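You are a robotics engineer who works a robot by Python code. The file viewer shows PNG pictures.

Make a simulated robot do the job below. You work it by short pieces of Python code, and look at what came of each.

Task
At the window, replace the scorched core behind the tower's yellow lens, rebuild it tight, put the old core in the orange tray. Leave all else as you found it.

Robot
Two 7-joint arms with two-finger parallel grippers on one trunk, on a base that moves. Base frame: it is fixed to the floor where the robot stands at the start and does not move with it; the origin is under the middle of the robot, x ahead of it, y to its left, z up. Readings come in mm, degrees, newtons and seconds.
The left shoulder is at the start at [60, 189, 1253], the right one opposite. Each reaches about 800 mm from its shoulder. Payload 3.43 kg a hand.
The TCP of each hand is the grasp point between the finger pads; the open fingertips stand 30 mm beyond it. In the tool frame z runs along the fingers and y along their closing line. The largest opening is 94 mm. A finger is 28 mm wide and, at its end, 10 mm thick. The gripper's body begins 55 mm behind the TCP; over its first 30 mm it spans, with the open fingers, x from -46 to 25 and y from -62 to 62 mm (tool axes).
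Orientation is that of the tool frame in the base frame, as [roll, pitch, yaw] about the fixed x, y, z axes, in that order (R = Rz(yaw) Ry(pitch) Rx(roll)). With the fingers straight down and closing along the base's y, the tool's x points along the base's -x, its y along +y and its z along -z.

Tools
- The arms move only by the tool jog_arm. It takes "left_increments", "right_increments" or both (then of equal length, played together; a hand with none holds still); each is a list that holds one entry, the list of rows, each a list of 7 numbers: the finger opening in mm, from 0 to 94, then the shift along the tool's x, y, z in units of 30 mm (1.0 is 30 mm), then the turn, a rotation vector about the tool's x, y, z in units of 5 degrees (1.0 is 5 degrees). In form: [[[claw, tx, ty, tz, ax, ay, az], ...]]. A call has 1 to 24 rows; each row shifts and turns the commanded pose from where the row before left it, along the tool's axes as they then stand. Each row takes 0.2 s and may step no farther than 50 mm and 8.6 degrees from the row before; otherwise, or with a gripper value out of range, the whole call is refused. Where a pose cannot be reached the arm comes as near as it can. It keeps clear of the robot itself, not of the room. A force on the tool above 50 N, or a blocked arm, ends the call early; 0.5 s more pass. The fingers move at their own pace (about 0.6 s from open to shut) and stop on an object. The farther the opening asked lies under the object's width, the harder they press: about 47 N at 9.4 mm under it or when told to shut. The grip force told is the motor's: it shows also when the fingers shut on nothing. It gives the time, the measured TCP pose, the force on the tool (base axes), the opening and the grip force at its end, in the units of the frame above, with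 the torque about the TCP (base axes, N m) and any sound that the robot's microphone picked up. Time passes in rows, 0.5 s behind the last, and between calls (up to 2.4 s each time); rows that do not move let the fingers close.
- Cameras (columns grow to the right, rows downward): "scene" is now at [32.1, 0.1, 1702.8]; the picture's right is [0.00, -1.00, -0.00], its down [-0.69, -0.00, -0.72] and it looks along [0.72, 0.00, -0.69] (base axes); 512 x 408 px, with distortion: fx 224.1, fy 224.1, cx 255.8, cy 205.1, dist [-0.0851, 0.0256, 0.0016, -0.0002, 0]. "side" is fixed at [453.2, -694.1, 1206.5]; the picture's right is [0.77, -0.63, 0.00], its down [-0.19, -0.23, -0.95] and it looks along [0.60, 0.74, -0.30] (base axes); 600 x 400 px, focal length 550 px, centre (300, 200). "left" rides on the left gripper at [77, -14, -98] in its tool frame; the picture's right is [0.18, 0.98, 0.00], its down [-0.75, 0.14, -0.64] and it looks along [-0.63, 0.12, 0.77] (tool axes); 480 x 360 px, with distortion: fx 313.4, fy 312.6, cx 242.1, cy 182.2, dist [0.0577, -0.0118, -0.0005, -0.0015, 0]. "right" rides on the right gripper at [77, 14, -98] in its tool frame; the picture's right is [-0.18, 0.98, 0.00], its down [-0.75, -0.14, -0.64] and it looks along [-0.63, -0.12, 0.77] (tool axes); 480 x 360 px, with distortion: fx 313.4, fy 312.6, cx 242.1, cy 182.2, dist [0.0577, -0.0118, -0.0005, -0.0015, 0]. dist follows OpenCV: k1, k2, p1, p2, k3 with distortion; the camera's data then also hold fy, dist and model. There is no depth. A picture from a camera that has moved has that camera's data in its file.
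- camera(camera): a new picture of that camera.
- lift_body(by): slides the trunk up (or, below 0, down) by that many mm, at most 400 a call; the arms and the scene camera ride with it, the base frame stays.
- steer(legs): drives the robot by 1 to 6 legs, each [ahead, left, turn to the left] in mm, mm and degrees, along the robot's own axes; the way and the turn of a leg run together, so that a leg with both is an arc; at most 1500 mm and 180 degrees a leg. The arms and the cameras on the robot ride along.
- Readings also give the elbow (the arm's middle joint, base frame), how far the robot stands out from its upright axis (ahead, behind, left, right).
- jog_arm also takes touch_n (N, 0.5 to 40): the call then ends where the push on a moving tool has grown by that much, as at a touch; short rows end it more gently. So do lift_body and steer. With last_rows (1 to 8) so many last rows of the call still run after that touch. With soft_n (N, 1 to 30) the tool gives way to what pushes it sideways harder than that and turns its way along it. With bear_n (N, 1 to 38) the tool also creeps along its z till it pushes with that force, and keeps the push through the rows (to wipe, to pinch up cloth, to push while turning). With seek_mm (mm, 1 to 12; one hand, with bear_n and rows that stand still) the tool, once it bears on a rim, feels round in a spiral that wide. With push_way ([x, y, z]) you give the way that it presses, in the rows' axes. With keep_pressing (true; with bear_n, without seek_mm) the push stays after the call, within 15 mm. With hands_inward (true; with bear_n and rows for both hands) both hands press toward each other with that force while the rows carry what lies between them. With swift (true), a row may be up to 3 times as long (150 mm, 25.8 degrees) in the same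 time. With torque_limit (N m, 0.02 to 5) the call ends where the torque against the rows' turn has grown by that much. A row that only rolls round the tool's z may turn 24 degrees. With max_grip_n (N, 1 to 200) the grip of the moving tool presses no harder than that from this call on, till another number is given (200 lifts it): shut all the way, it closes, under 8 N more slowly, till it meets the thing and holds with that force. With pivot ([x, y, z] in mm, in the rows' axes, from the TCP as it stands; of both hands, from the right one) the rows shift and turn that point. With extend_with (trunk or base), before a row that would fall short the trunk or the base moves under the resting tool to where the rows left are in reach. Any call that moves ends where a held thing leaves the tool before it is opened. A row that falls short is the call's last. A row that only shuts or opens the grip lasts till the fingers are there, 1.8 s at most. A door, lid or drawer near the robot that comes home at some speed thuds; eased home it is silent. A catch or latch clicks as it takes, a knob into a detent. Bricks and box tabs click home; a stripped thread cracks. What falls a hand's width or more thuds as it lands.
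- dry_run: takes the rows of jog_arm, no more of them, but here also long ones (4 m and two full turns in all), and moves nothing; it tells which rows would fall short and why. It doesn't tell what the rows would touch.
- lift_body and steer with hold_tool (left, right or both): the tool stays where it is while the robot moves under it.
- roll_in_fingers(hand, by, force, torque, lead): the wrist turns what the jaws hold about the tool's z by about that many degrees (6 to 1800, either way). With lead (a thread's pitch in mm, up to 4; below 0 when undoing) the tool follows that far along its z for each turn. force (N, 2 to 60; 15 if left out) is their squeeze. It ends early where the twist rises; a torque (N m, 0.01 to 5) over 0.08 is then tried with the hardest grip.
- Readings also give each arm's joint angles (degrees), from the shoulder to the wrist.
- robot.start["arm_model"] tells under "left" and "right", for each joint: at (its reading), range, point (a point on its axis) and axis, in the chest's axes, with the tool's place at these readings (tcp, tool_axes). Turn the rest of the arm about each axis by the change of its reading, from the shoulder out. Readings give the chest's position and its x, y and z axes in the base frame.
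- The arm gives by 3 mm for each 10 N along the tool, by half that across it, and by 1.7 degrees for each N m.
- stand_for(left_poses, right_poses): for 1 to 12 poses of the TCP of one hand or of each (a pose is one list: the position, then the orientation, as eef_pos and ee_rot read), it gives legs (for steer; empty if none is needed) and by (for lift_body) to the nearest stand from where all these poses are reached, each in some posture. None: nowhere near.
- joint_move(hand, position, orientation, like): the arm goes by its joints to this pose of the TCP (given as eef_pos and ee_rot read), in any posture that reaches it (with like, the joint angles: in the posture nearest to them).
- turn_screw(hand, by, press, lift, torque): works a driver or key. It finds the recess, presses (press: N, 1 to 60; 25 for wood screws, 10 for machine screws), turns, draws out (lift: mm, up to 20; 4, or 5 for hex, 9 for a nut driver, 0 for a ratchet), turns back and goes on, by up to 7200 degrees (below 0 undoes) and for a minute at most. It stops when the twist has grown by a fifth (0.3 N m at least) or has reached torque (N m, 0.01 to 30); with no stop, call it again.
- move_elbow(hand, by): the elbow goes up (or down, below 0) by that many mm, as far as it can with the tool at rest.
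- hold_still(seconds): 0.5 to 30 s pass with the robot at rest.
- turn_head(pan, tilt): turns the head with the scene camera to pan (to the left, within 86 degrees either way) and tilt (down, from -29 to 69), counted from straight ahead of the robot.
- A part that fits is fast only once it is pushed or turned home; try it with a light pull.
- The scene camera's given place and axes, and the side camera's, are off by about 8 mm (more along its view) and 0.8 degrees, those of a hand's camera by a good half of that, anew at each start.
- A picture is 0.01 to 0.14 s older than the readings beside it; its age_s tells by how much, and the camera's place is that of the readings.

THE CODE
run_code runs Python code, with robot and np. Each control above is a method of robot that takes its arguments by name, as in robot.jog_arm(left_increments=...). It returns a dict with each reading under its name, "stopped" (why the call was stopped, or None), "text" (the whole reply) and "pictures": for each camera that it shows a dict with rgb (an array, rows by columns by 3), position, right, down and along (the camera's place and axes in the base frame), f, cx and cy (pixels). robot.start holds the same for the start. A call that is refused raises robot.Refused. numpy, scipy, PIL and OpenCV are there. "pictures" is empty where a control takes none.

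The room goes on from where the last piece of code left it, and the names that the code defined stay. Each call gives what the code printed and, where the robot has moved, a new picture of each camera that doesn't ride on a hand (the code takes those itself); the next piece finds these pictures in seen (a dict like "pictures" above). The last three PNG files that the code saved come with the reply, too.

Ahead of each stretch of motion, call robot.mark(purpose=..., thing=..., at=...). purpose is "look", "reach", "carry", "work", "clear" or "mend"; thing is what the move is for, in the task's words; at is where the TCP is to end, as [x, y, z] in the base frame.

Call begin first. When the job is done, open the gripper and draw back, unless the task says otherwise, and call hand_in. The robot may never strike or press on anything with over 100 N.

Request:
begin()

```text
The code runs in /workdir/runs/start0.
t: 0.0
left_eef_pos: [384.1, 156.9, 1110.8]
left_ee_rot: [179.9, -0.1, -180.0]
left_contact_force: [0.3, 0.4, 0.3]
left_wrist_torque: [-0.02, -0.01, 0.03]
left_gripper_width: 94.3
left_finger_force: 0.1
left_joint angles: [-5.8, 12.1, 20.0, 114.9, 0.0, 33.0, 5.8]
left_elbow: [205.3, 176.5, 1524.9]
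right_eef_pos: [372.2, -179.8, 1095.7]
right_ee_rot: [180.0, -0.1, -180.0]
right_contact_force: [0.3, 0.5, 0.8]
right_wrist_torque: [-0.01, 0.02, 0.01]
right_gripper_width: 94.0
right_finger_force: 0.1
right_joint angles: [-1.6, 15.6, 15.7, 121.0, 0.0, 27.7, 1.6]
right_elbow: [212.4, -183.1, 1526.3]
trunk travel left (down, up): [-825.0, 165.0]
robot x, y, heading: [-1.8, -1.2, 0.1]
stands out: [429.0, 230.0, 261.0, 256.0]
chest position: [1.3, 0.2, 1251.4]
chest axes: [[1.0, 0.0, -0.0013], [0.0, 1.0, 0.0001], [0.0013, -0.0001, 1.0]]
head pan, tilt: [0.2, 43.8]
at 0 s; pictures: scene, side
```

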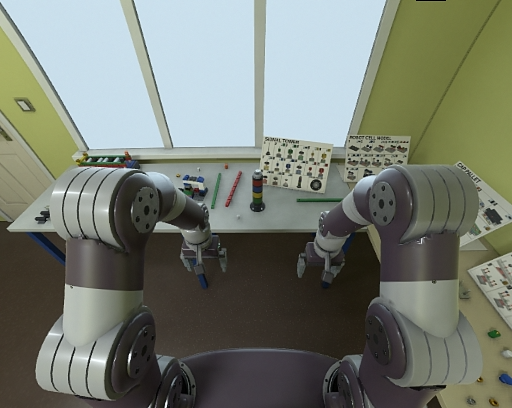

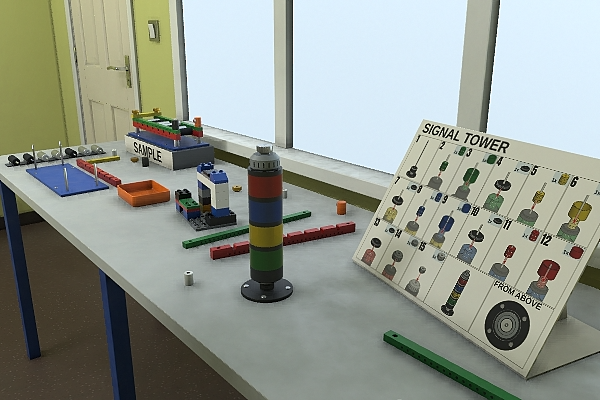

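```python
from PIL import Image
import cv2, os
print(robot.start.keys())
print(robot.start['arm_model'])
P=robot.start['pictures']
for k,v in P.items():
    print(k,{a:(b if a!='rgb' else b.shape) for a,b in v.items()})
def crop(pic,box,s,name):
    a=pic['rgb'] if isinstance(pic,dict) else pic
    x0,y0,x1,y1=box
    im=Image.fromarray(a).crop(box).resize(((x1-x0)*s,(y1-y0)*s),Image.LANCZOS)
    im.save(name)
crop(P['side'],(345,110,600,390),4,'a.png')
crop(P['side'],(100,100,360,320),4,'b.png')
crop(P['scene'],(140,120,380,240),5,'c.png')
```

```text
dict_keys(['stopped', 'text', 't', 'left_eef_pos', 'left_ee_rot', 'left_contact_force', 'left_wrist_torque', 'left_gripper_width', 'left_finger_force', 'left_joint angles', 'left_elbow', 'right_eef_pos', 'right_ee_rot', 'right_contact_force', 'right_wrist_torque', 'right_gripper_width', 'right_finger_force', 'right_joint angles', 'right_elbow', 'trunk travel left (down, up)', 'robot x, y, heading', 'stands out', 'chest position', 'chest axes', 'head pan, tilt', 'pictures', 'arm_model'])
{'left': {'at': [-5.82, 12.08, 20.01, 114.86, -0.01, 33.04, 5.83], 'range': [[-129.0, 129.0], [-18.0, 155.0], [-26.0, 95.0], [2.0, 147.0], [-164.0, 164.0], [-115.0, 55.0], [-172.0, 172.0]], 'point': [[58.5, 188.9, -99.5], [58.4, 188.9, 0.5], [91.2, 185.6, 155.8], [204.2, 174.0, 272.0], [280.1, 166.3, 218.4], [380.1, 156.1, 64.4], [380.2, 156.1, -5.6]], 'axis': [[-0.0013, 0.0001, 1.0], [0.1014, 0.9948, 0.0001], [0.1014, 0.9948, 0.0001], [0.1014, 0.9948, 0.0001], [-0.5436, 0.0554, 0.8375], [0.1016, 0.9948, 0.0002], [-0.0015, 0.0, 1.0]], 'slides': [False, False, False, False, False, False, False], 'tcp': [380.4, 156.1, -140.6], 'tool_axes': [[-1.0, 0.0, -0.0015], [0.0, 1.0, 0.0], [0.0015, 0.0, -1.0]]}, 'right': {'at': [-1.64, 15.56, 15.68, 121.03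, 0.0, 27.72, 1.64], 'range': [[-129.0, 129.0], [-18.0, 155.0], [-26.0, 95.0], [2.0, 147.0], [-164.0, 164.0], [-115.0, 55.0], [-172.0, 172.0]], 'point': [[58.5, -188.8, -99.5], [58.4, -188.7, 0.5], [100.7, -187.5, 153.5], [212.5, -184.3, 271.4], [283.5, -182.3, 211.0], [369.3, -179.8, 48.3], [369.4, -179.8, -21.7]], 'axis': [[0.0013, -0.0001, -1.0], [-0.0287, 0.9996, -0.0001], [-0.0287, 0.9996, -0.0001], [-0.0287, 0.9996, -0.0001], [0.4663, 0.0133, -0.8845], [-0.0287, 0.9996, -0.0001], [0.0016, -0.0001, -1.0]], 'slides': [False, False, False, False, False, False, False], 'tcp': [369.6, -179.8, -156.7], 'tool_axes': [[-1.0, 0.0, -0.0016], [0.0, 1.0, -0.0001], [0.0016, -0.0001, -1.0]]}}
scene {'position': array([3.2100e+01, 1.0000e-01, 1.7028e+03]), 'right': array([ 2.9e-03, -1.0e+00, -1.0e-04]), 'down': array([-0.6936, -0.002 , -0.7204]), 'along': array([ 0.7204,  0.0021, -0.6936]), 'f': 224.1, 'cx': 255.8, 'cy': 205.1, 'fy': 224.1, 'dist': array([-0.0851,  0.0256,  0.0016, -0.0002,  0.    ]), 'model': 'radial', 'age_s': 0.115, 'rgb': (408, 512, 3)}
right {'position': array([ 294.7, -165.8, 1192.7]), 'right': array([ 1.850e-01,  9.827e-01, -4.000e-04]), 'down': array([ 0.7532, -0.1415,  0.6424]), 'along': array([ 0.6312, -0.1191, -0.7664]), 'f': 313.4, 'cx': 242.1, 'cy': 182.2, 'fy': 312.6, 'dist': array([ 0.0577, -0.0118, -0.0005, -0.0015,  0.    ]), 'model': 'radial', 'age_s': 0.091, 'rgb': (360, 480, 3)}
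left {'position': array([ 305.5,  141.5, 1208.8]), 'right': array([-1.834e-01,  9.830e-01, -1.000e-04]), 'down': array([0.7546, 0.1408, 0.641 ]), 'along': array([ 0.6301,  0.1174, -0.7676]), 'f': 313.4, 'cx': 242.1, 'cy': 182.2, 'fy': 312.6, 'dist': array([ 0.0577, -0.0118, -0.0005, -0.0015,  0.    ]), 'model': 'radial', 'age_s': 0.124, 'rgb': (360, 480, 3)}
side {'position': array([ 453.2, -694.1, 1206.5]), 'right': array([ 0.7738, -0.6335,  0.    ]), 'down': array([-0.1909, -0.2332, -0.9535]), 'along': array([ 0.604 ,  0.7378, -0.3014]), 'f': 549.5, 'cx': 300.0, 'cy': 200.0, 'age_s': 0.113, 'rgb': (400, 600, 3)}
at 0 s; pictures: a.png, b.png, c.png
```

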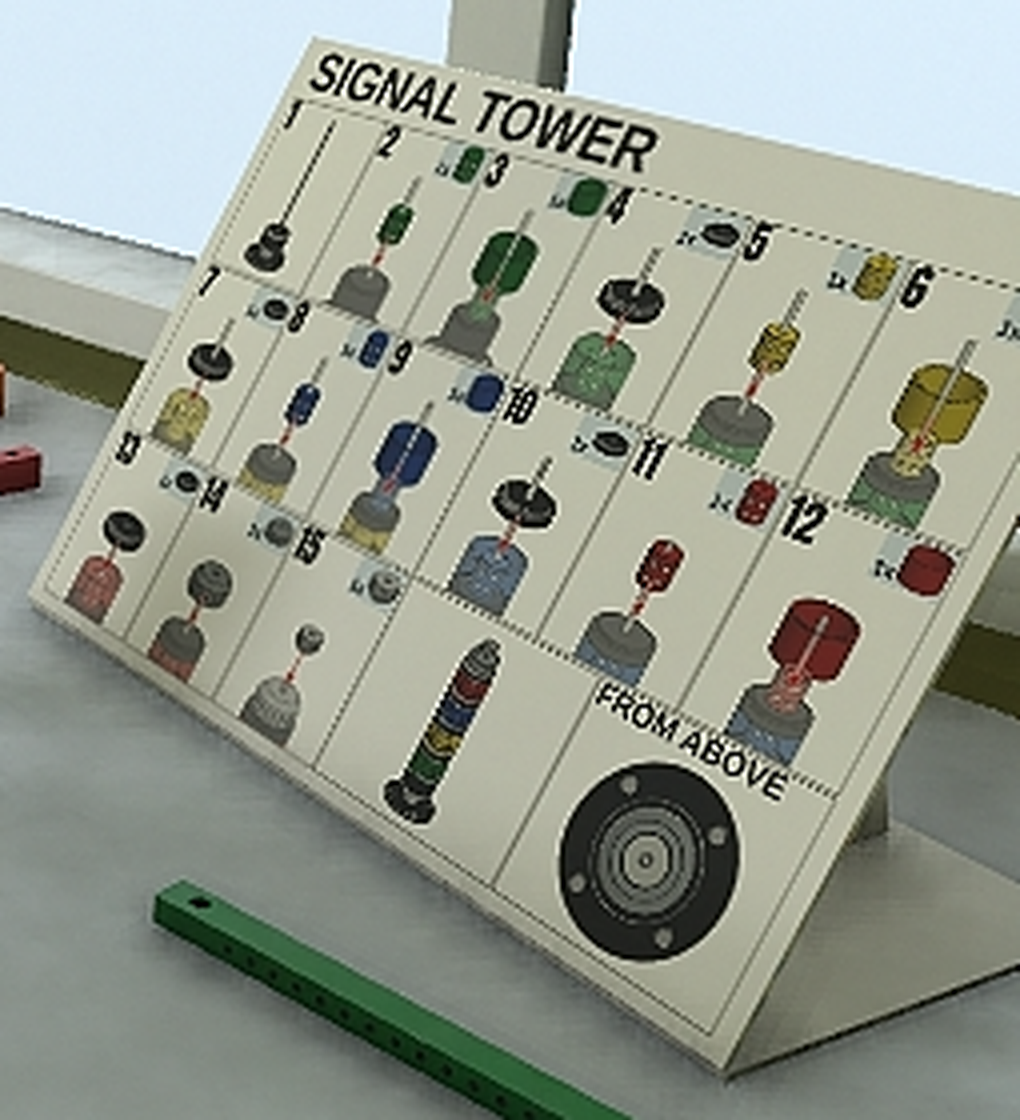

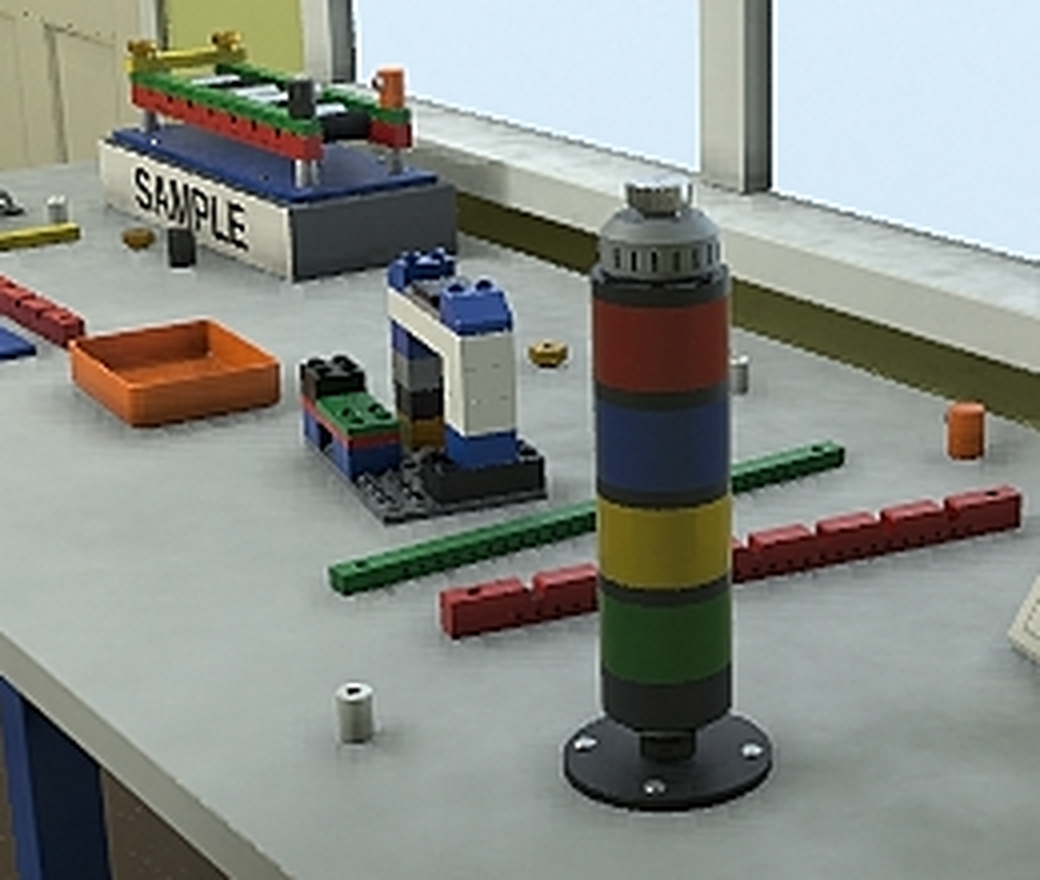

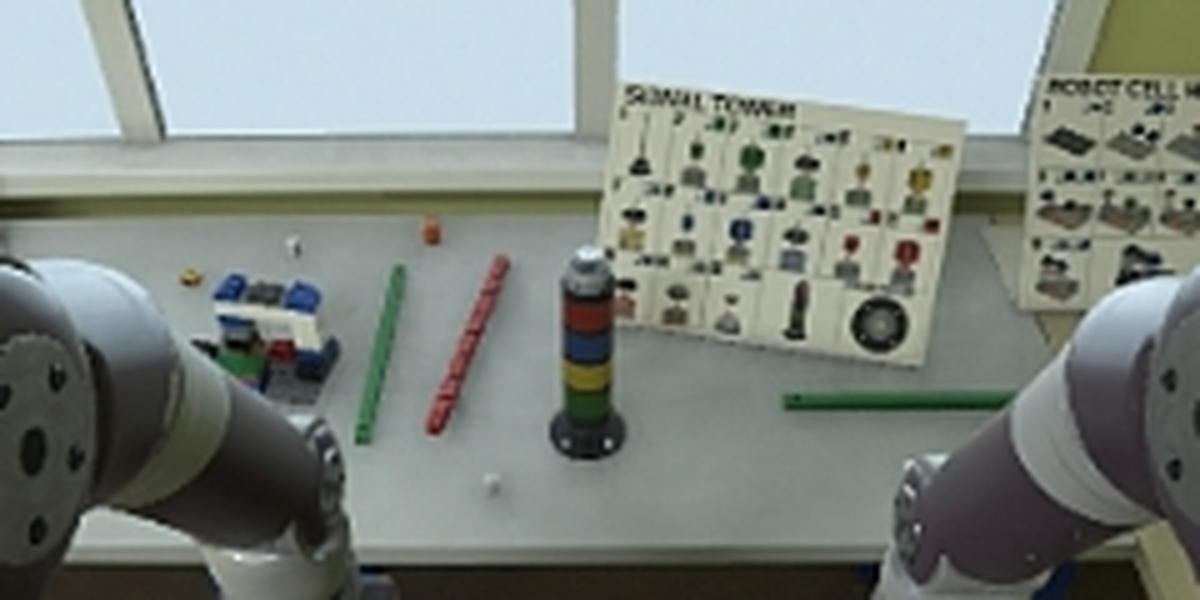

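```python
crop(P['scene'],(392,150,512,408),4,'a.png')
Image.fromarray(np.hstack([P['left']['rgb'],P['right']['rgb']])).resize((1920,720),Image.LANCZOS).save('b.png')
crop(P['side'],(0,90,220,230),6,'c.png')
```

```text
at 0 s; pictures: a.png, b.png, c.png
```

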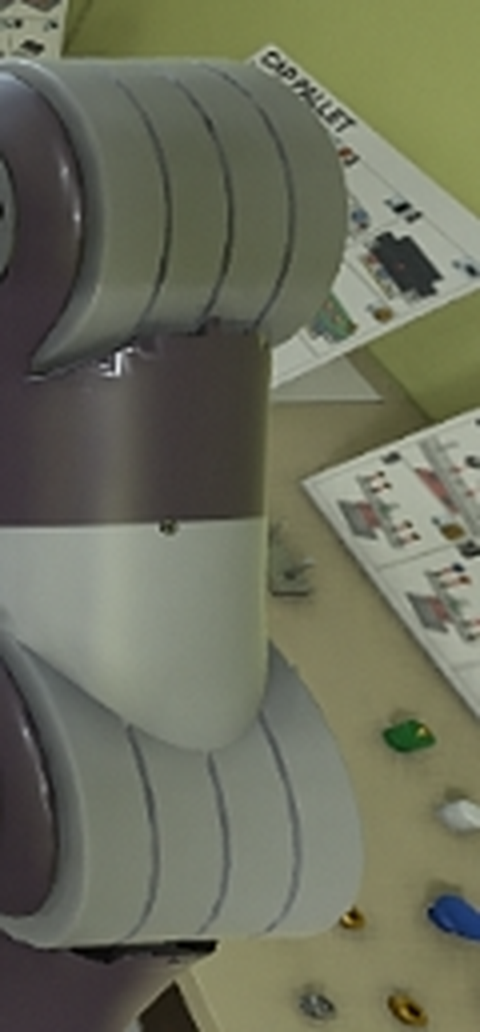

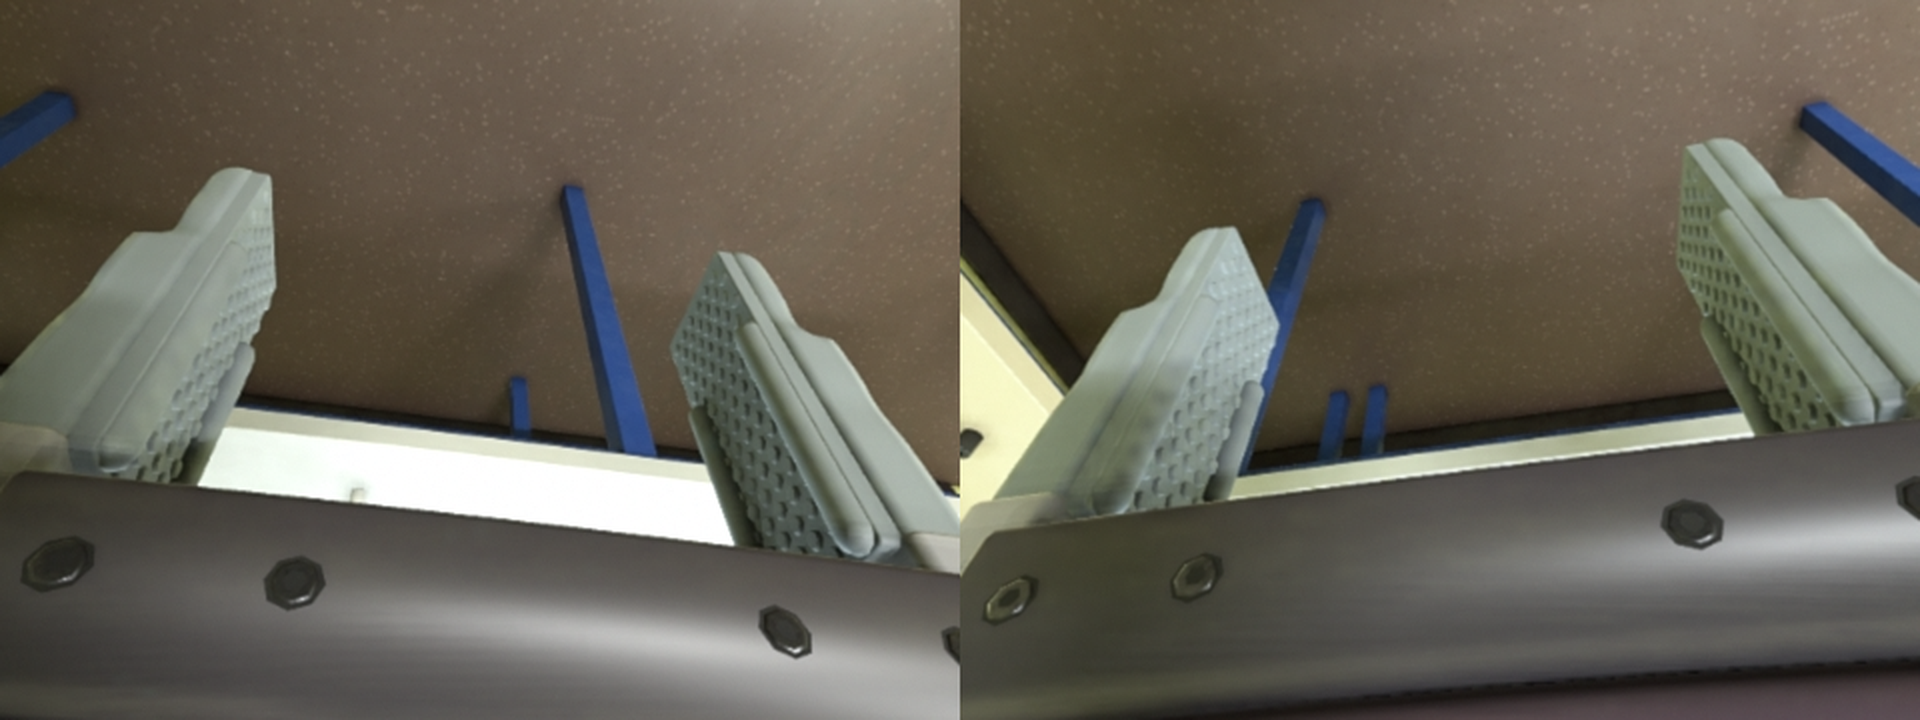

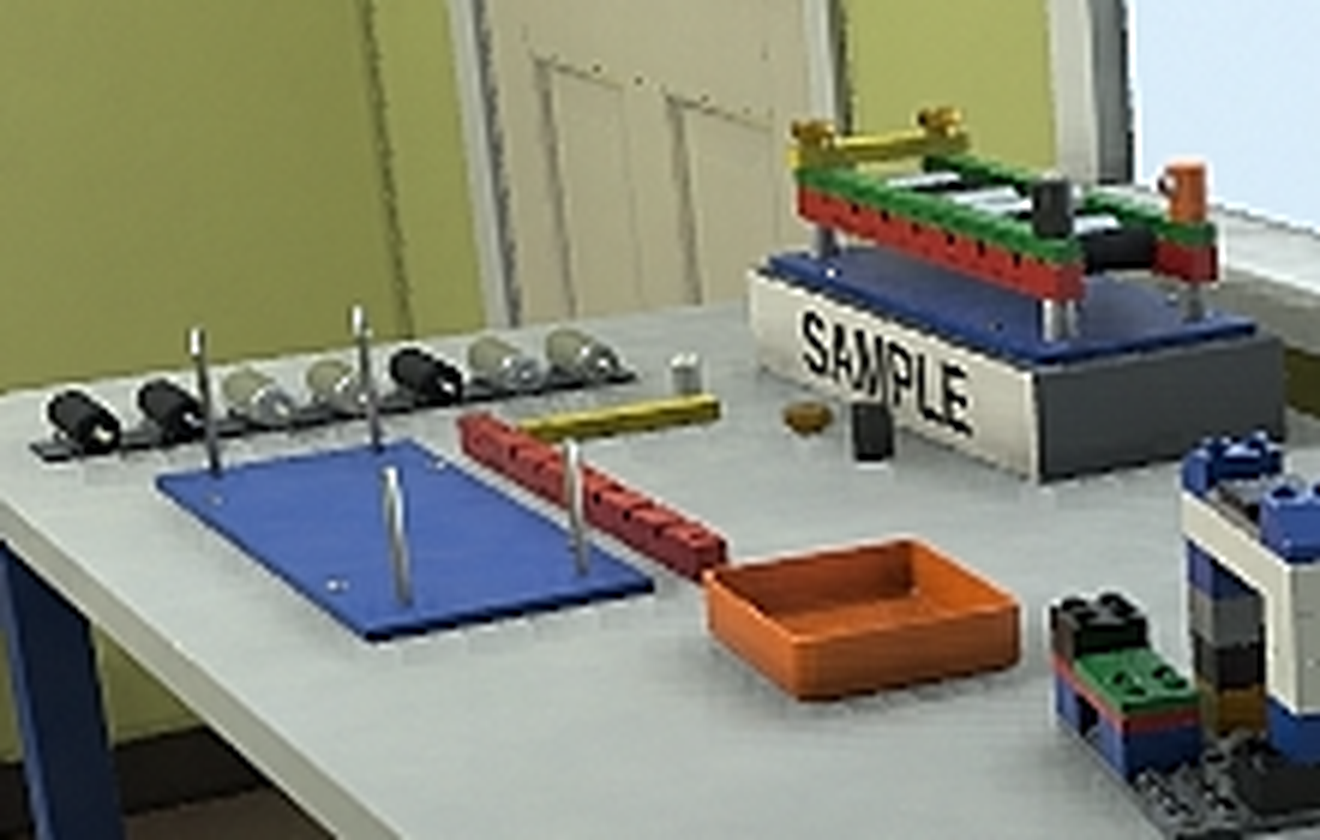

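```python
from scipy.spatial.transform import Rotation as Rot
def ray(pic,u,v):
    K=np.array([[pic['f'],0,pic['cx']],[0,pic.get('fy',pic['f']),pic['cy']],[0,0,1.]])
    d=pic.get('dist',None)
    if d is not None:
        p=cv2.undistortPointsIter(np.array([[[u,v]]],float),K,np.array(d,float),None,None,(cv2.TERM_CRITERIA_COUNT|cv2.TERM_CRITERIA_EPS,50,1e-9))[0,0]
    else:
        p=np.array([(u-pic['cx'])/pic['f'],(v-pic['cy'])/pic['f']])
    r=p[0]*np.array(pic['right'])+p[1]*np.array(pic['down'])+np.array(pic['along'])
    return np.array(pic['position'],float),r/np.linalg.norm(r)
def proj(pic,X):
    X=np.atleast_2d(np.array(X,float))-np.array(pic['position'])
    c=np.stack([X@np.array(pic['right']),X@np.array(pic['down']),X@np.array(pic['along'])],1)
    K=np.array([[pic['f'],0,pic['cx']],[0,pic.get('fy',pic['f']),pic['cy']],[0,0,1.]])
    d=pic.get('dist',np.zeros(5))
    uv,_=cv2.projectPoints(c,np.zeros(3),np.zeros(3),K,np.array(d,float))
    return uv[:,0,:]
def tri(*obs):
    A=np.zeros((3,3));b=np.zeros(3);rs=[]
    for pic,u,v in obs:
        o,r=ray(pic,u,v);M=np.eye(3)-np.outer(r,r);A+=M;b+=M@o;rs.append((o,M))
    X=np.linalg.solve(A,b)
    return X.round(1),[round(float(np.linalg.norm(M@(X-o))),1) for o,M in rs]
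def onz(pic,u,v,z):
    o,r=ray(pic,u,v);return (o+r*(z-o[2])/r[2]).round(1)
sc,sd=P['scene'],P['side']
print('nut top',tri((sc,140+589/5-.5,120+254/5-.5),(sd,100+658/4-.5,100+186/4-.5)))
print('base',tri((sc,140+588/5-.5,120+432/5-.5),(sd,100+668/4-.5,100+755/4-.5)))
print('white',tri((sc,140+492/5-.5,120+484/5-.5),(sd,100+355/4-.5,100+712/4-.5)))
print('orange',tri((sc,140+431/5-.5,120+231/5-.5),(sd,100+966/4-.5,100+432/4-.5)))
print('green end',tri((sc,140+363/5-.5,120+438/5-.5),(sd,100+345/4-.5,100+572/4-.5)))
print('red end',tri((sc,140+435/5-.5,120+428/5-.5),(sd,100+455/4-.5,100+600/4-.5)))
print('green2 end',tri((sc,140+793/5-.5,120+400/5-.5),(sd,345+200/4-.5,110+902/4-.5)))
```

```text
nut top (array([ 956.3,   -2.1, 1037.7]), [13.7, 13.7])
base (array([954. ,  -4. , 790.9]), [12.9, 12.9])
white (array([862.8, 100.6, 799.8]), [12.9, 12.9])
orange (array([1341.3,  218.4,  801.9]), [17.7, 17.7])
green end (array([938.8, 254.1, 796.9]), [11.8, 11.8])
red end (array([953. , 172. , 802.4]), [9.6, 9.6])
green2 end (array([1003.3, -247.1,  796.3]), [13.3, 13.3])
at 0 s; pictures: none, as the robot has not moved
```

```python
robot.mark(purpose="look",thing="spare yellow core",at=[372,-180,1096])
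r=robot.turn_head(pan=-65,tilt=42)
print(r['text'])
p=robot.camera(camera='scene')['pictures']['scene']
sc_r=p
crop(p,(0,0,512,408),3,'a.png')
```

```text
t: 1.8
left_eef_pos: [384.2, 156.8, 1111.0]
left_ee_rot: [179.9, -0.1, -180.0]
left_contact_force: [-0.5, 0.5, -0.3]
left_wrist_torque: [-0.03, 0.0, 0.02]
left_gripper_width: 94.3
left_finger_force: 0.1
left_joint angles: [-5.8, 12.1, 20.0, 114.8, 0.0, 33.2, 5.8]
left_elbow: [205.3, 176.5, 1524.9]
right_eef_pos: [372.3, -179.9, 1095.9]
right_ee_rot: [180.0, -0.1, -180.0]
right_contact_force: [0.4, -0.9, 0.4]
right_wrist_torque: [0.0, 0.01, 0.03]
right_gripper_width: 94.0
right_finger_force: 0.0
right_joint angles: [-1.6, 15.6, 15.6, 121.0, 0.0, 27.9, 1.6]
right_elbow: [215.8, -182.0, 1523.8]
trunk travel left (down, up): [-825.0, 165.0]
robot x, y, heading: [-1.8, -1.2, 0.1]
stands out: [430.0, 230.0, 261.0, 256.0]
chest position: [1.3, 0.2, 1251.4]
chest axes: [[1.0, 0.0, -0.0013], [0.0, 1.0, 0.0001], [0.0013, -0.0001, 1.0]]
head pan, tilt: [-65.0, 41.9]
at 2 s; pictures: scene, side, a.png
```

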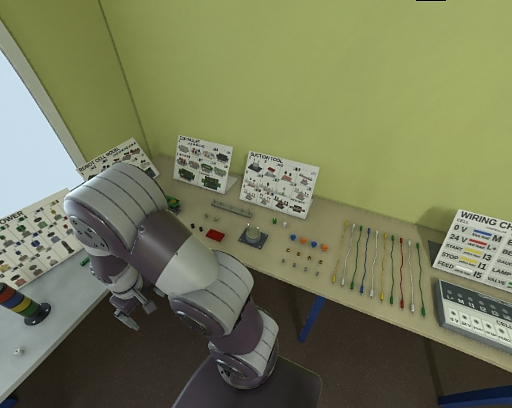

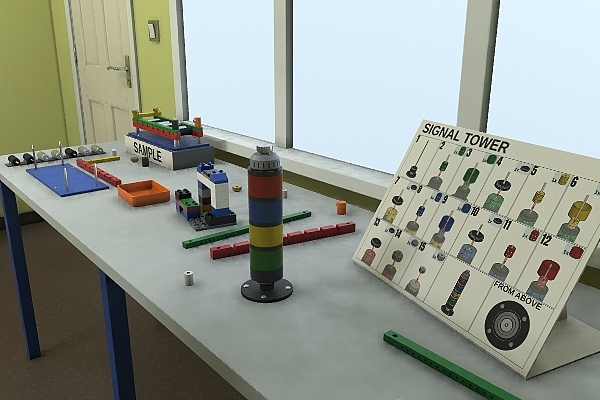

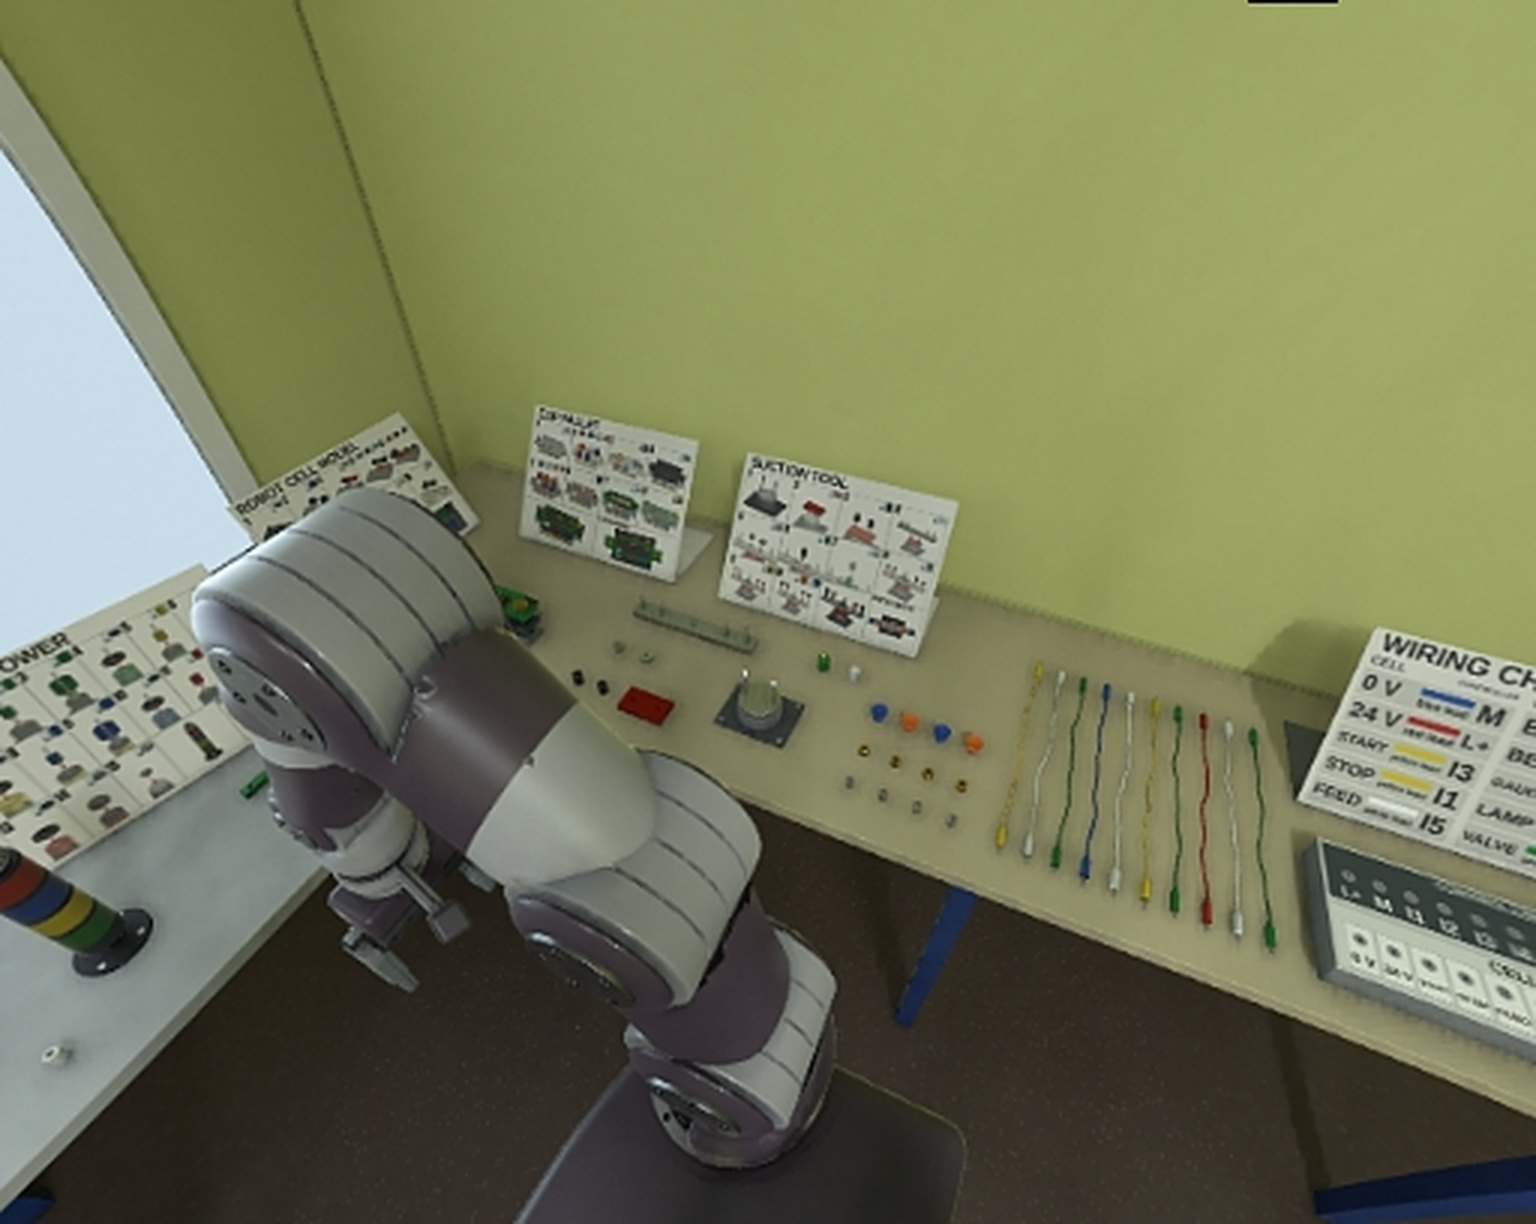

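```python
zt=790
for n,(u,v) in dict(edge=(256,229),edgeR=(340,228),edgeL=(160,229),back=(230,163),sheetL=(259,184),sheetR=(324.5,193),legL=(205,288),legR=(325,288)).items():
    print(n,onz(sc,u,v,zt if 'leg' not in n else 0))
for n,(u,v) in dict(edge=(250,385),edge2=(100,260),tray_fl=(118,196),tray_fr=(133,206),tray_br=(170,200),sheetL=(352,260),sheetR=(526,378),tower=(267,290),white=(189,284)).items():
    print(n,onz(sd,u,v,zt))
print(tri((sc,140+492/5-.5,120+484/5-.5),(sc_r,57/3-.33,1054/3-.33)))
for x in (955,):
  print(robot.stand_for(right_poses=[[x,0,1130,180,0,180],[x,0,880,180,0,180],[850,-250,800,180,0,180]],left_poses=[[x,0,1130,180,0,180],[x,0,880,180,0,180],[960,550,850,180,0,180]])['text'])
```

```text
edge [797.9   1.3 790. ]
edgeR [ 804.5 -449.9  790. ]
edgeL [794.5 516.1 790. ]
back [1425.4  193.5  790. ]
sheetL [1178.5  -17.4  790. ]
sheetR [1091.2 -428.2  790. ]
legL [844.3 408.7   0. ]
legR [ 844.6 -552.6    0. ]
edge [ 767.3 -214.4  790. ]
edge2 [762.9 274.4 790. ]
tray_fl [947.  648.7 790. ]
tray_fr [943.1 545.2 790. ]
tray_br [1034.9  532.6  790. ]
sheetL [1127.4  -24.   790. ]
sheetR [1040.4 -419.9  790. ]
tower [932.2 -22.7 790. ]
white [843.   79.1 790. ]
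(array([1033.2,  122.2,  626.2]), [7.8, 7.8])
legs: [[600.0, 75.0, 0.0]]
by: 0.0
at 2 s; pictures: scene, side
```

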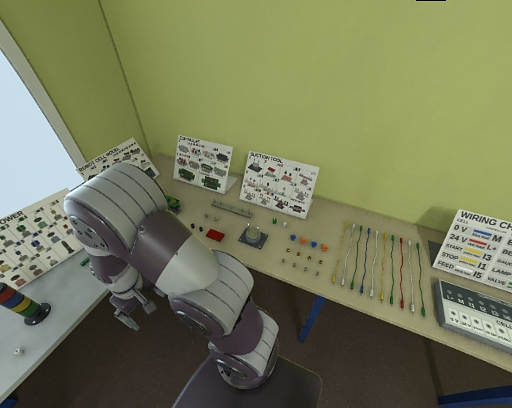

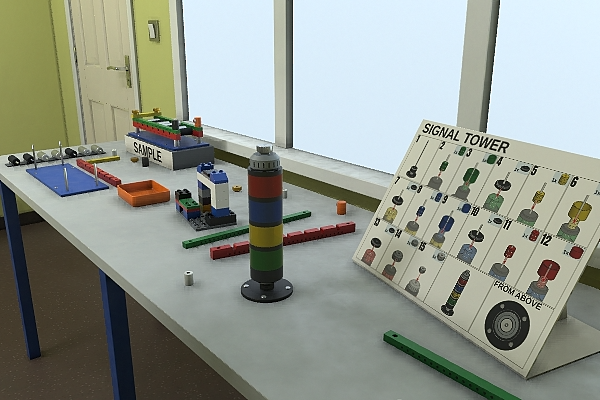

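```python
from scipy.optimize import least_squares
AM=robot.start['arm_model']
def fk(hand,q,chest=np.array([0,0,0.]),Rc=np.eye(3),pts=False):
    m=AM[hand];R=np.eye(3);t=np.zeros(3);out=[]
    for i in range(7):
        a=np.array(m['axis'][i]);a=a/np.linalg.norm(a);p=np.array(m['point'][i])
        out.append(Rc@(R@p+t)+chest)
        Ri=Rot.from_rotvec(a*np.radians(q[i]-m['at'][i])).as_matrix()
        t=R@(p-Ri@p)+t;R=R@Ri
    T=np.array(m['tool_axes']).T
    U,_,V=np.linalg.svd(T);T=U@V
    pos=Rc@(R@np.array(m['tcp'])+t)+chest
    return (pos,Rc@R@T,out) if pts else (pos,Rc@R@T)
def ik(hand,pos,Rt,chest,q0=None,n=12,Rc=np.eye(3),seed=0):
    rg=np.array(AM[hand]['range']);rs=np.random.RandomState(seed);sol=[]
    for k in range(n):
        s=np.clip(np.array(q0,float),rg[:,0]+1,rg[:,1]-1) if (k==0 and q0 is not None) else rg[:,0]+(rg[:,1]-rg[:,0])*rs.uniform(.1,.9,7)
        def f(q):
            p,R=fk(hand,q,chest,Rc)
            return np.r_[p-pos,Rot.from_matrix(R@Rt.T).as_rotvec()*300,0.002*(q[1]-q[2])]
        r=least_squares(f,s,bounds=(rg[:,0],rg[:,1]),max_nfev=60)
        if np.linalg.norm(r.fun[:6])<1 and not any(np.abs(r.x-s_).max()<15 for s_ in sol): sol.append(r.x)
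    return sol
def side_R(az,pitch,cam_up=True):
    az,p=np.radians(az),np.radians(pitch)
    z=np.array([np.cos(az)*np.cos(p),np.sin(az)*np.cos(p),-np.sin(p)])
    x=np.array([np.cos(az)*np.sin(p),np.sin(az)*np.sin(p),np.cos(p)])
    if not cam_up:x=-x
    return np.stack([x,np.cross(z,x),z],1)
def rpy(R): return Rot.from_matrix(R).as_euler('xyz',degrees=True)
def Rof(e): return Rot.from_euler('xyz',e,degrees=True).as_matrix()
np.set_printoptions(suppress=True,precision=1,linewidth=170)
for bx in (350,450):
  for cz in (1100,1251):
    for az in (30,60):
      for z in (820,1100):
        s=ik('right',np.array([945,-10,z]),side_R(az,25),np.array([bx,0,cz]),n=6)
        print(bx,cz,az,z,[x.round(0) for x in s])
```

```text
350 1100 30 820 [array([ -13.,   45.,   56.,   59.,  -22.,  -46., -172.]), array([-13.,  48.,  48.,  66., 159.,  49.,   7.])]
350 1100 30 1100 [array([-13., -13.,  85.,  43.,  87.,  16.,  85.]), array([ -13.,   19.,   17.,  100.,  -39.,  -25., -152.])]
350 1100 60 820 [array([ -2.,  57.,  42.,  52., 106.,  53.,  30.]), array([  -2.,   59.,   36.,   58.,  -73.,  -53., -152.])]
350 1100 60 1100 [array([-2., 24., 24., 78., 87., 50., 61.]), array([  -2.,   26.,   21.,   81.,  -93.,  -50., -120.])]
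350 1251 30 820 [array([ -13.,   81.,   60.,   11.,  -25.,  -39., -168.]), array([-13.,  82.,  47.,  31., 158.,  46.,   8.])]
350 1251 30 1100 [array([ -13.,   32.,   33.,   90.,  -23.,  -42., -170.]), array([-13.,  33.,  33.,  91., 157.,  43.,  10.])]
350 1251 60 820 [array([ -2.,  97.,  25.,  27., 104.,  52.,  33.]), array([-2., 98., 37.,  5., 98., 51., 44.]), array([  -2.,   96.,   30.,   20.,  -78.,  -52., -143.])]
350 1251 60 1100 [array([ -2.,  37.,  37.,  70., 101.,  51.,  39.]), array([  -2.,   41.,   29.,   76.,  -78.,  -52., -143.])]
450 1100 30 820 []
450 1100 30 1100 [array([ -17.,   10.,   10.,  128.,  -21.,  -33., -167.])]
450 1100 60 820 [array([ -3.,  30.,  82.,  46., 112.,  55.,  22.]), array([  -3.,   45.,   48.,   78.,  -61.,  -61., -172.])]
450 1100 60 1100 [array([ -3.,  13.,  18., 110.,  99.,  50.,  44.]), array([  -3.,   15.,   14.,  112.,  -81.,  -50., -137.])]
450 1251 30 820 [array([-17.,  67.,  92.,   2., 164.,  47.,   6.])]
450 1251 30 1100 [array([ -17.,   -6.,   81.,   81.,  -18.,  -41., -172.])]
450 1251 60 820 [array([ -3.,  74.,  75.,   7., 110.,  54.,  25.]), array([  -3.,   73.,   65.,   24.,  -66.,  -57., -163.])]
450 1251 60 1100 [array([ -3.,  12.,  62.,  80., 109.,  54.,  27.]), array([  -3.,   30.,   30.,  103.,  -65.,  -57., -164.])]
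at 2 s; pictures: none, as the robot has not moved
```

```python
robot.mark(purpose="reach",thing="signal tower",at=[742,-180,1096])
r=robot.steer(legs=[[370,0,0]])
print(r['text'])
sc_r2=robot.camera(camera='scene')['pictures']['scene']
crop(sc_r2,(0,0,512,408),3,'a.png')
L=robot.camera(camera='left')['pictures']['left'];Rr=robot.camera(camera='right')['pictures']['right']
L1,R1=L,Rr
Image.fromarray(np.hstack([L['rgb'],Rr['rgb']])).resize((1920,720),Image.LANCZOS).save('b.png')
```

```text
t: 4.7
left_eef_pos: [752.9, 155.7, 1109.6]
left_ee_rot: [179.9, -0.2, 179.9]
left_contact_force: [-0.5, 0.7, 0.3]
left_wrist_torque: [0.0, -0.03, 0.03]
left_gripper_width: 94.3
left_finger_force: 0.1
left_joint angles: [-5.8, 12.2, 20.0, 114.7, 0.0, 33.2, 5.8]
left_elbow: [576.8, 173.8, 1525.7]
right_eef_pos: [740.9, -180.8, 1094.4]
right_ee_rot: [180.0, -0.2, 179.9]
right_contact_force: [-0.2, -0.4, -0.6]
right_wrist_torque: [0.01, 0.02, 0.02]
right_gripper_width: 94.0
right_finger_force: 0.0
right_joint angles: [-1.6, 15.7, 15.6, 120.9, 0.0, 27.9, 1.6]
right_elbow: [581.6, -185.6, 1522.0]
trunk travel left (down, up): [-825.0, 165.0]
robot x, y, heading: [369.9, -0.2, 0.1]
stands out: [431.0, 239.0, 261.0, 256.0]
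chest position: [369.8, -0.1, 1251.7]
chest axes: [[1.0, -0.0015, -0.0023], [0.0015, 1.0, 0.0001], [0.0023, -0.0001, 1.0]]
head pan, tilt: [-65.0, 41.9]
at 5 s; pictures: scene, side, a.png, b.png
```

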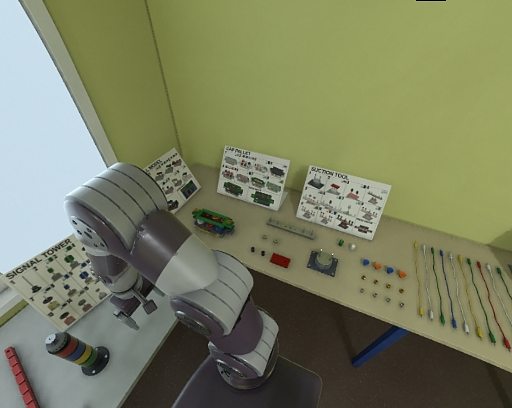

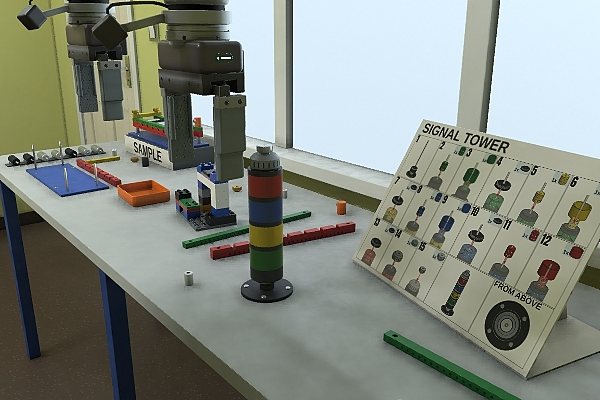

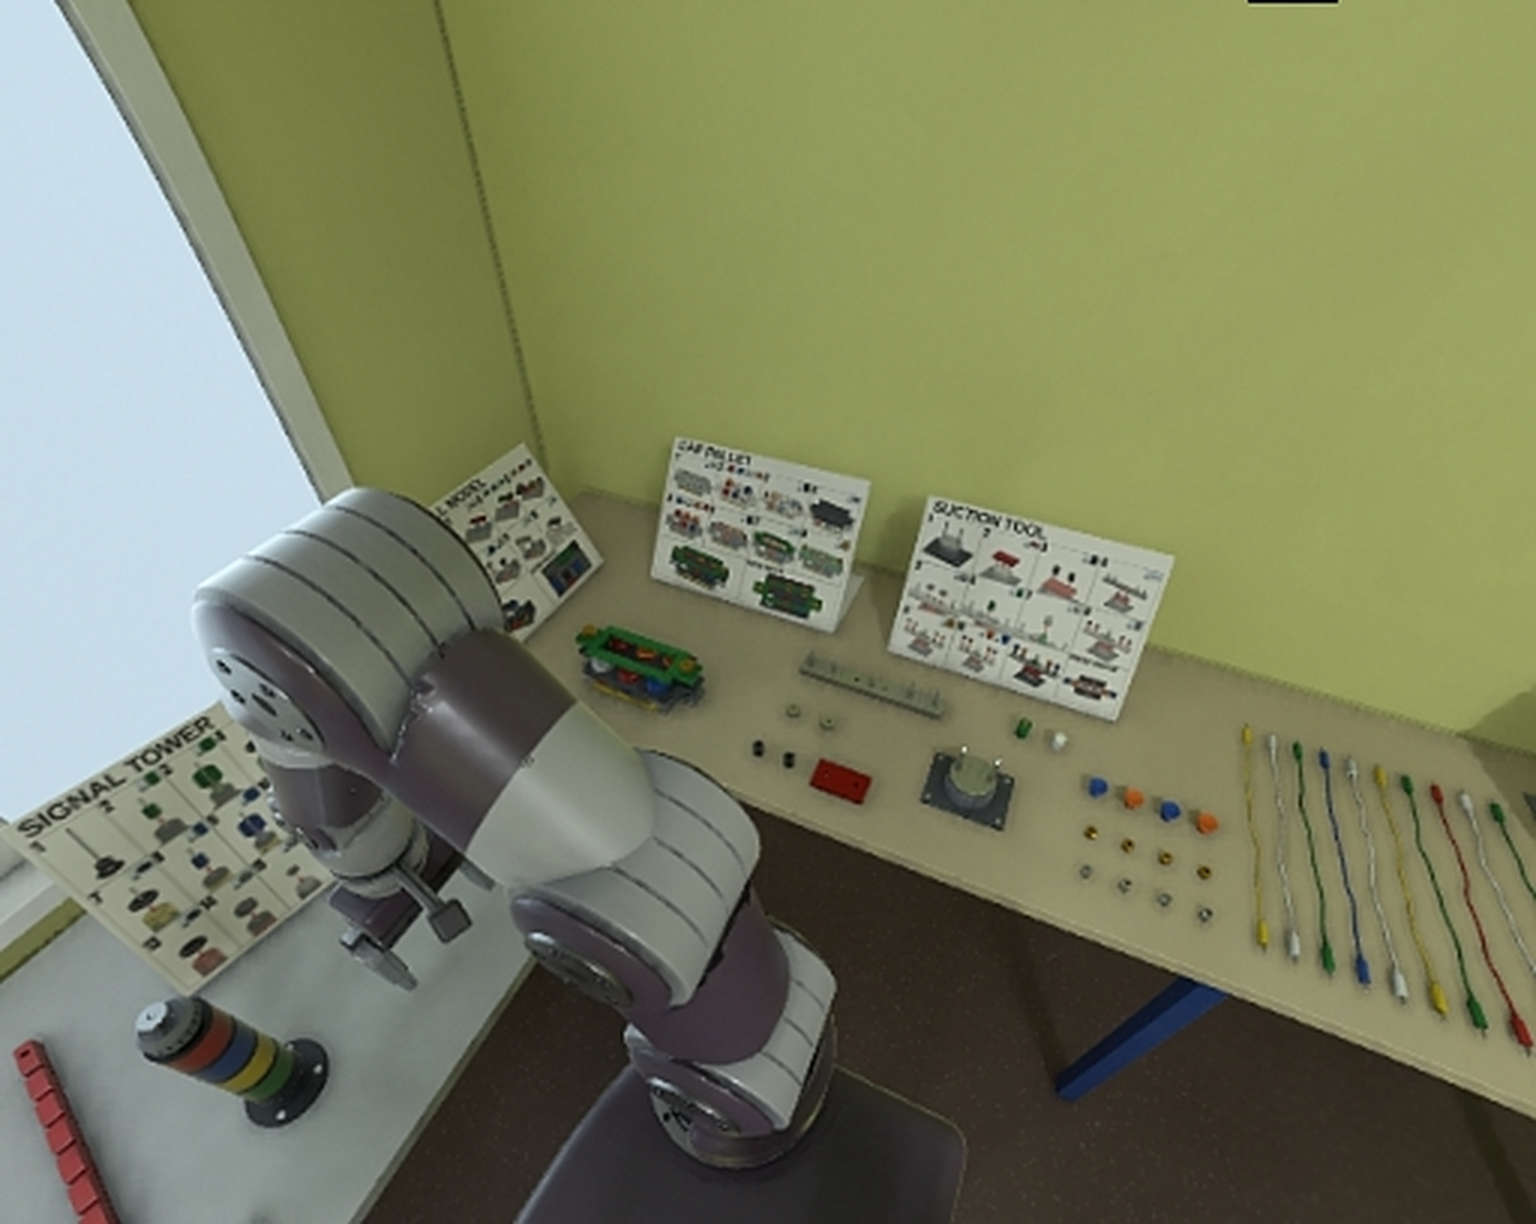

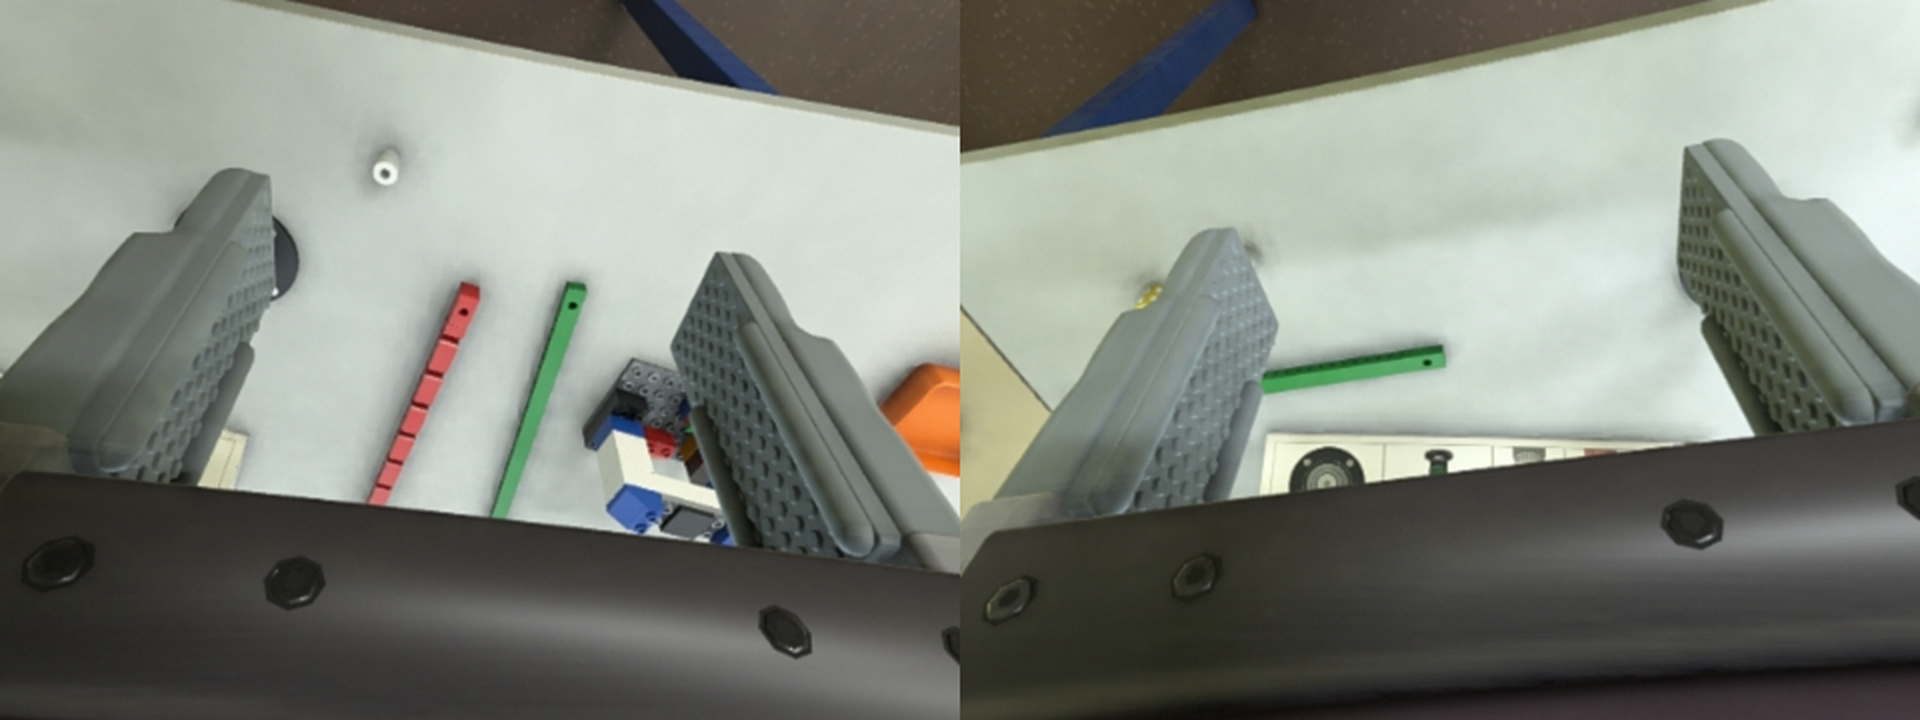

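```python
crop(R1,(60,100,180,190),10,'a.png')
print(onz(R1,95,147,800),onz(R1,147,123,790))
print('white',tri((L1,385/2-.25,173/2-.25),(sd,100+355/4-.5,100+692/4-.5)),onz(L1,385/2-.25,173/2-.25,805))
print('green hole',tri((L1,574/2-.25,305/2-.25),(sd,100+360/4-.5,100+566/4-.5)))
print('green2 hole',tri((R1,(1427-960)/2-.25,362/2-.25),(sd,345+200/4-.5,110+902/4-.5)))
```

```text
[ 878.  -425.5  800. ] [ 858.5 -340.6  790. ]
white (array([856.6, 106.2, 797.5]), [0.1, 0.1]) [853.1 106.8 805. ]
green hole (array([944.7, 265.1, 785.1]), [0.3, 0.3])
green2 hole (array([ 994.8, -243.4,  783.2]), [2.4, 2.4])
at 5 s; pictures: a.png
```

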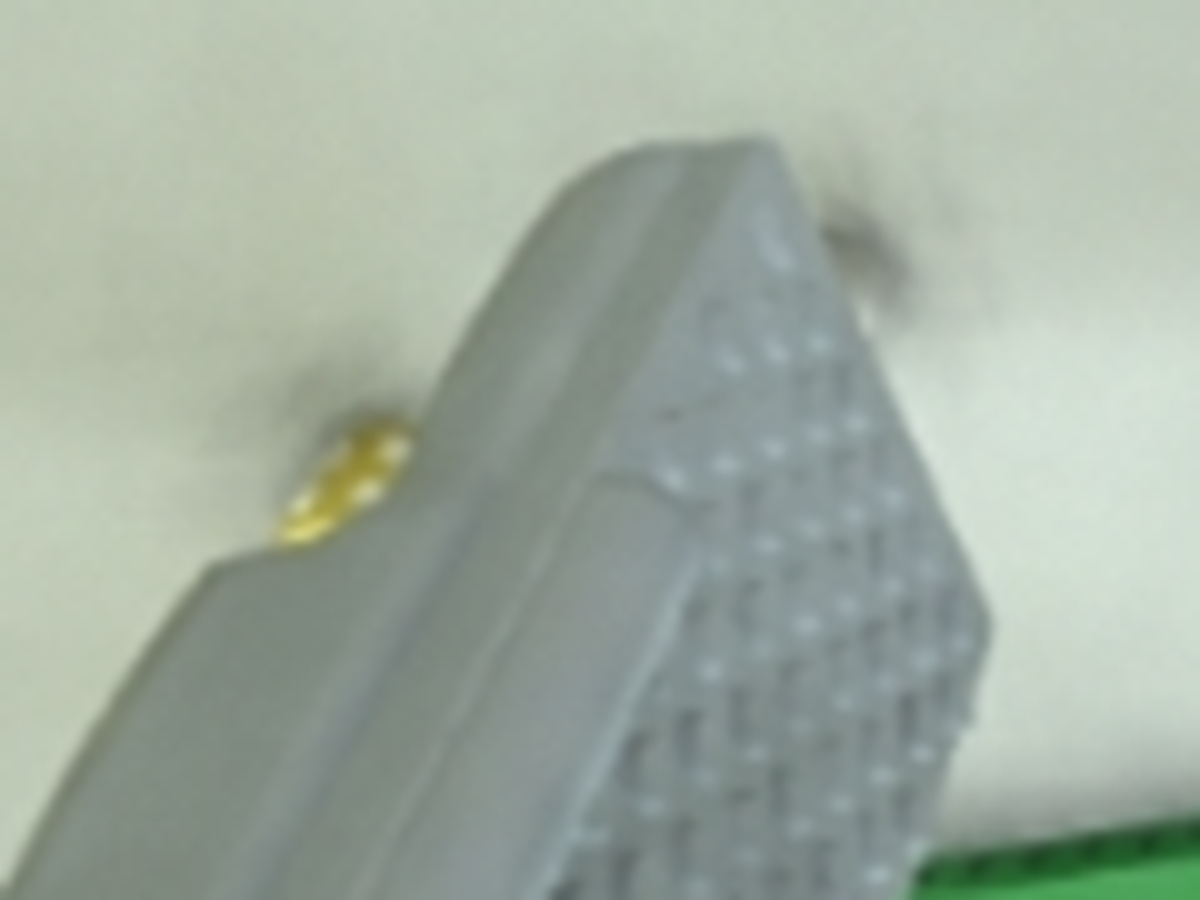

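```python
robot.mark(purpose="look",thing="signal tower",at=[741,-181,1094])
r=robot.turn_head(pan=0,tilt=52)
def avgpic(cam,n=6):
    ps=[robot.camera(camera=cam)['pictures'][cam] for _ in range(n)]
    p=dict(ps[-1]);p['rgb']=np.mean([q['rgb'].astype(float) for q in ps],0).round().astype(np.uint8);return p
sc2=avgpic('scene',3);sd2=avgpic('side',3)
crop(sc2,(150,110,370,280),6,'a.png')
crop(sd2,(225,135,310,315),7,'b.png')
crop(sd2,(470,150,600,310),8,'c.png')
print(robot.camera(camera='side')['text'])
```

```text
taken
at 6 s; pictures: scene, side, a.png, b.png, c.png
```

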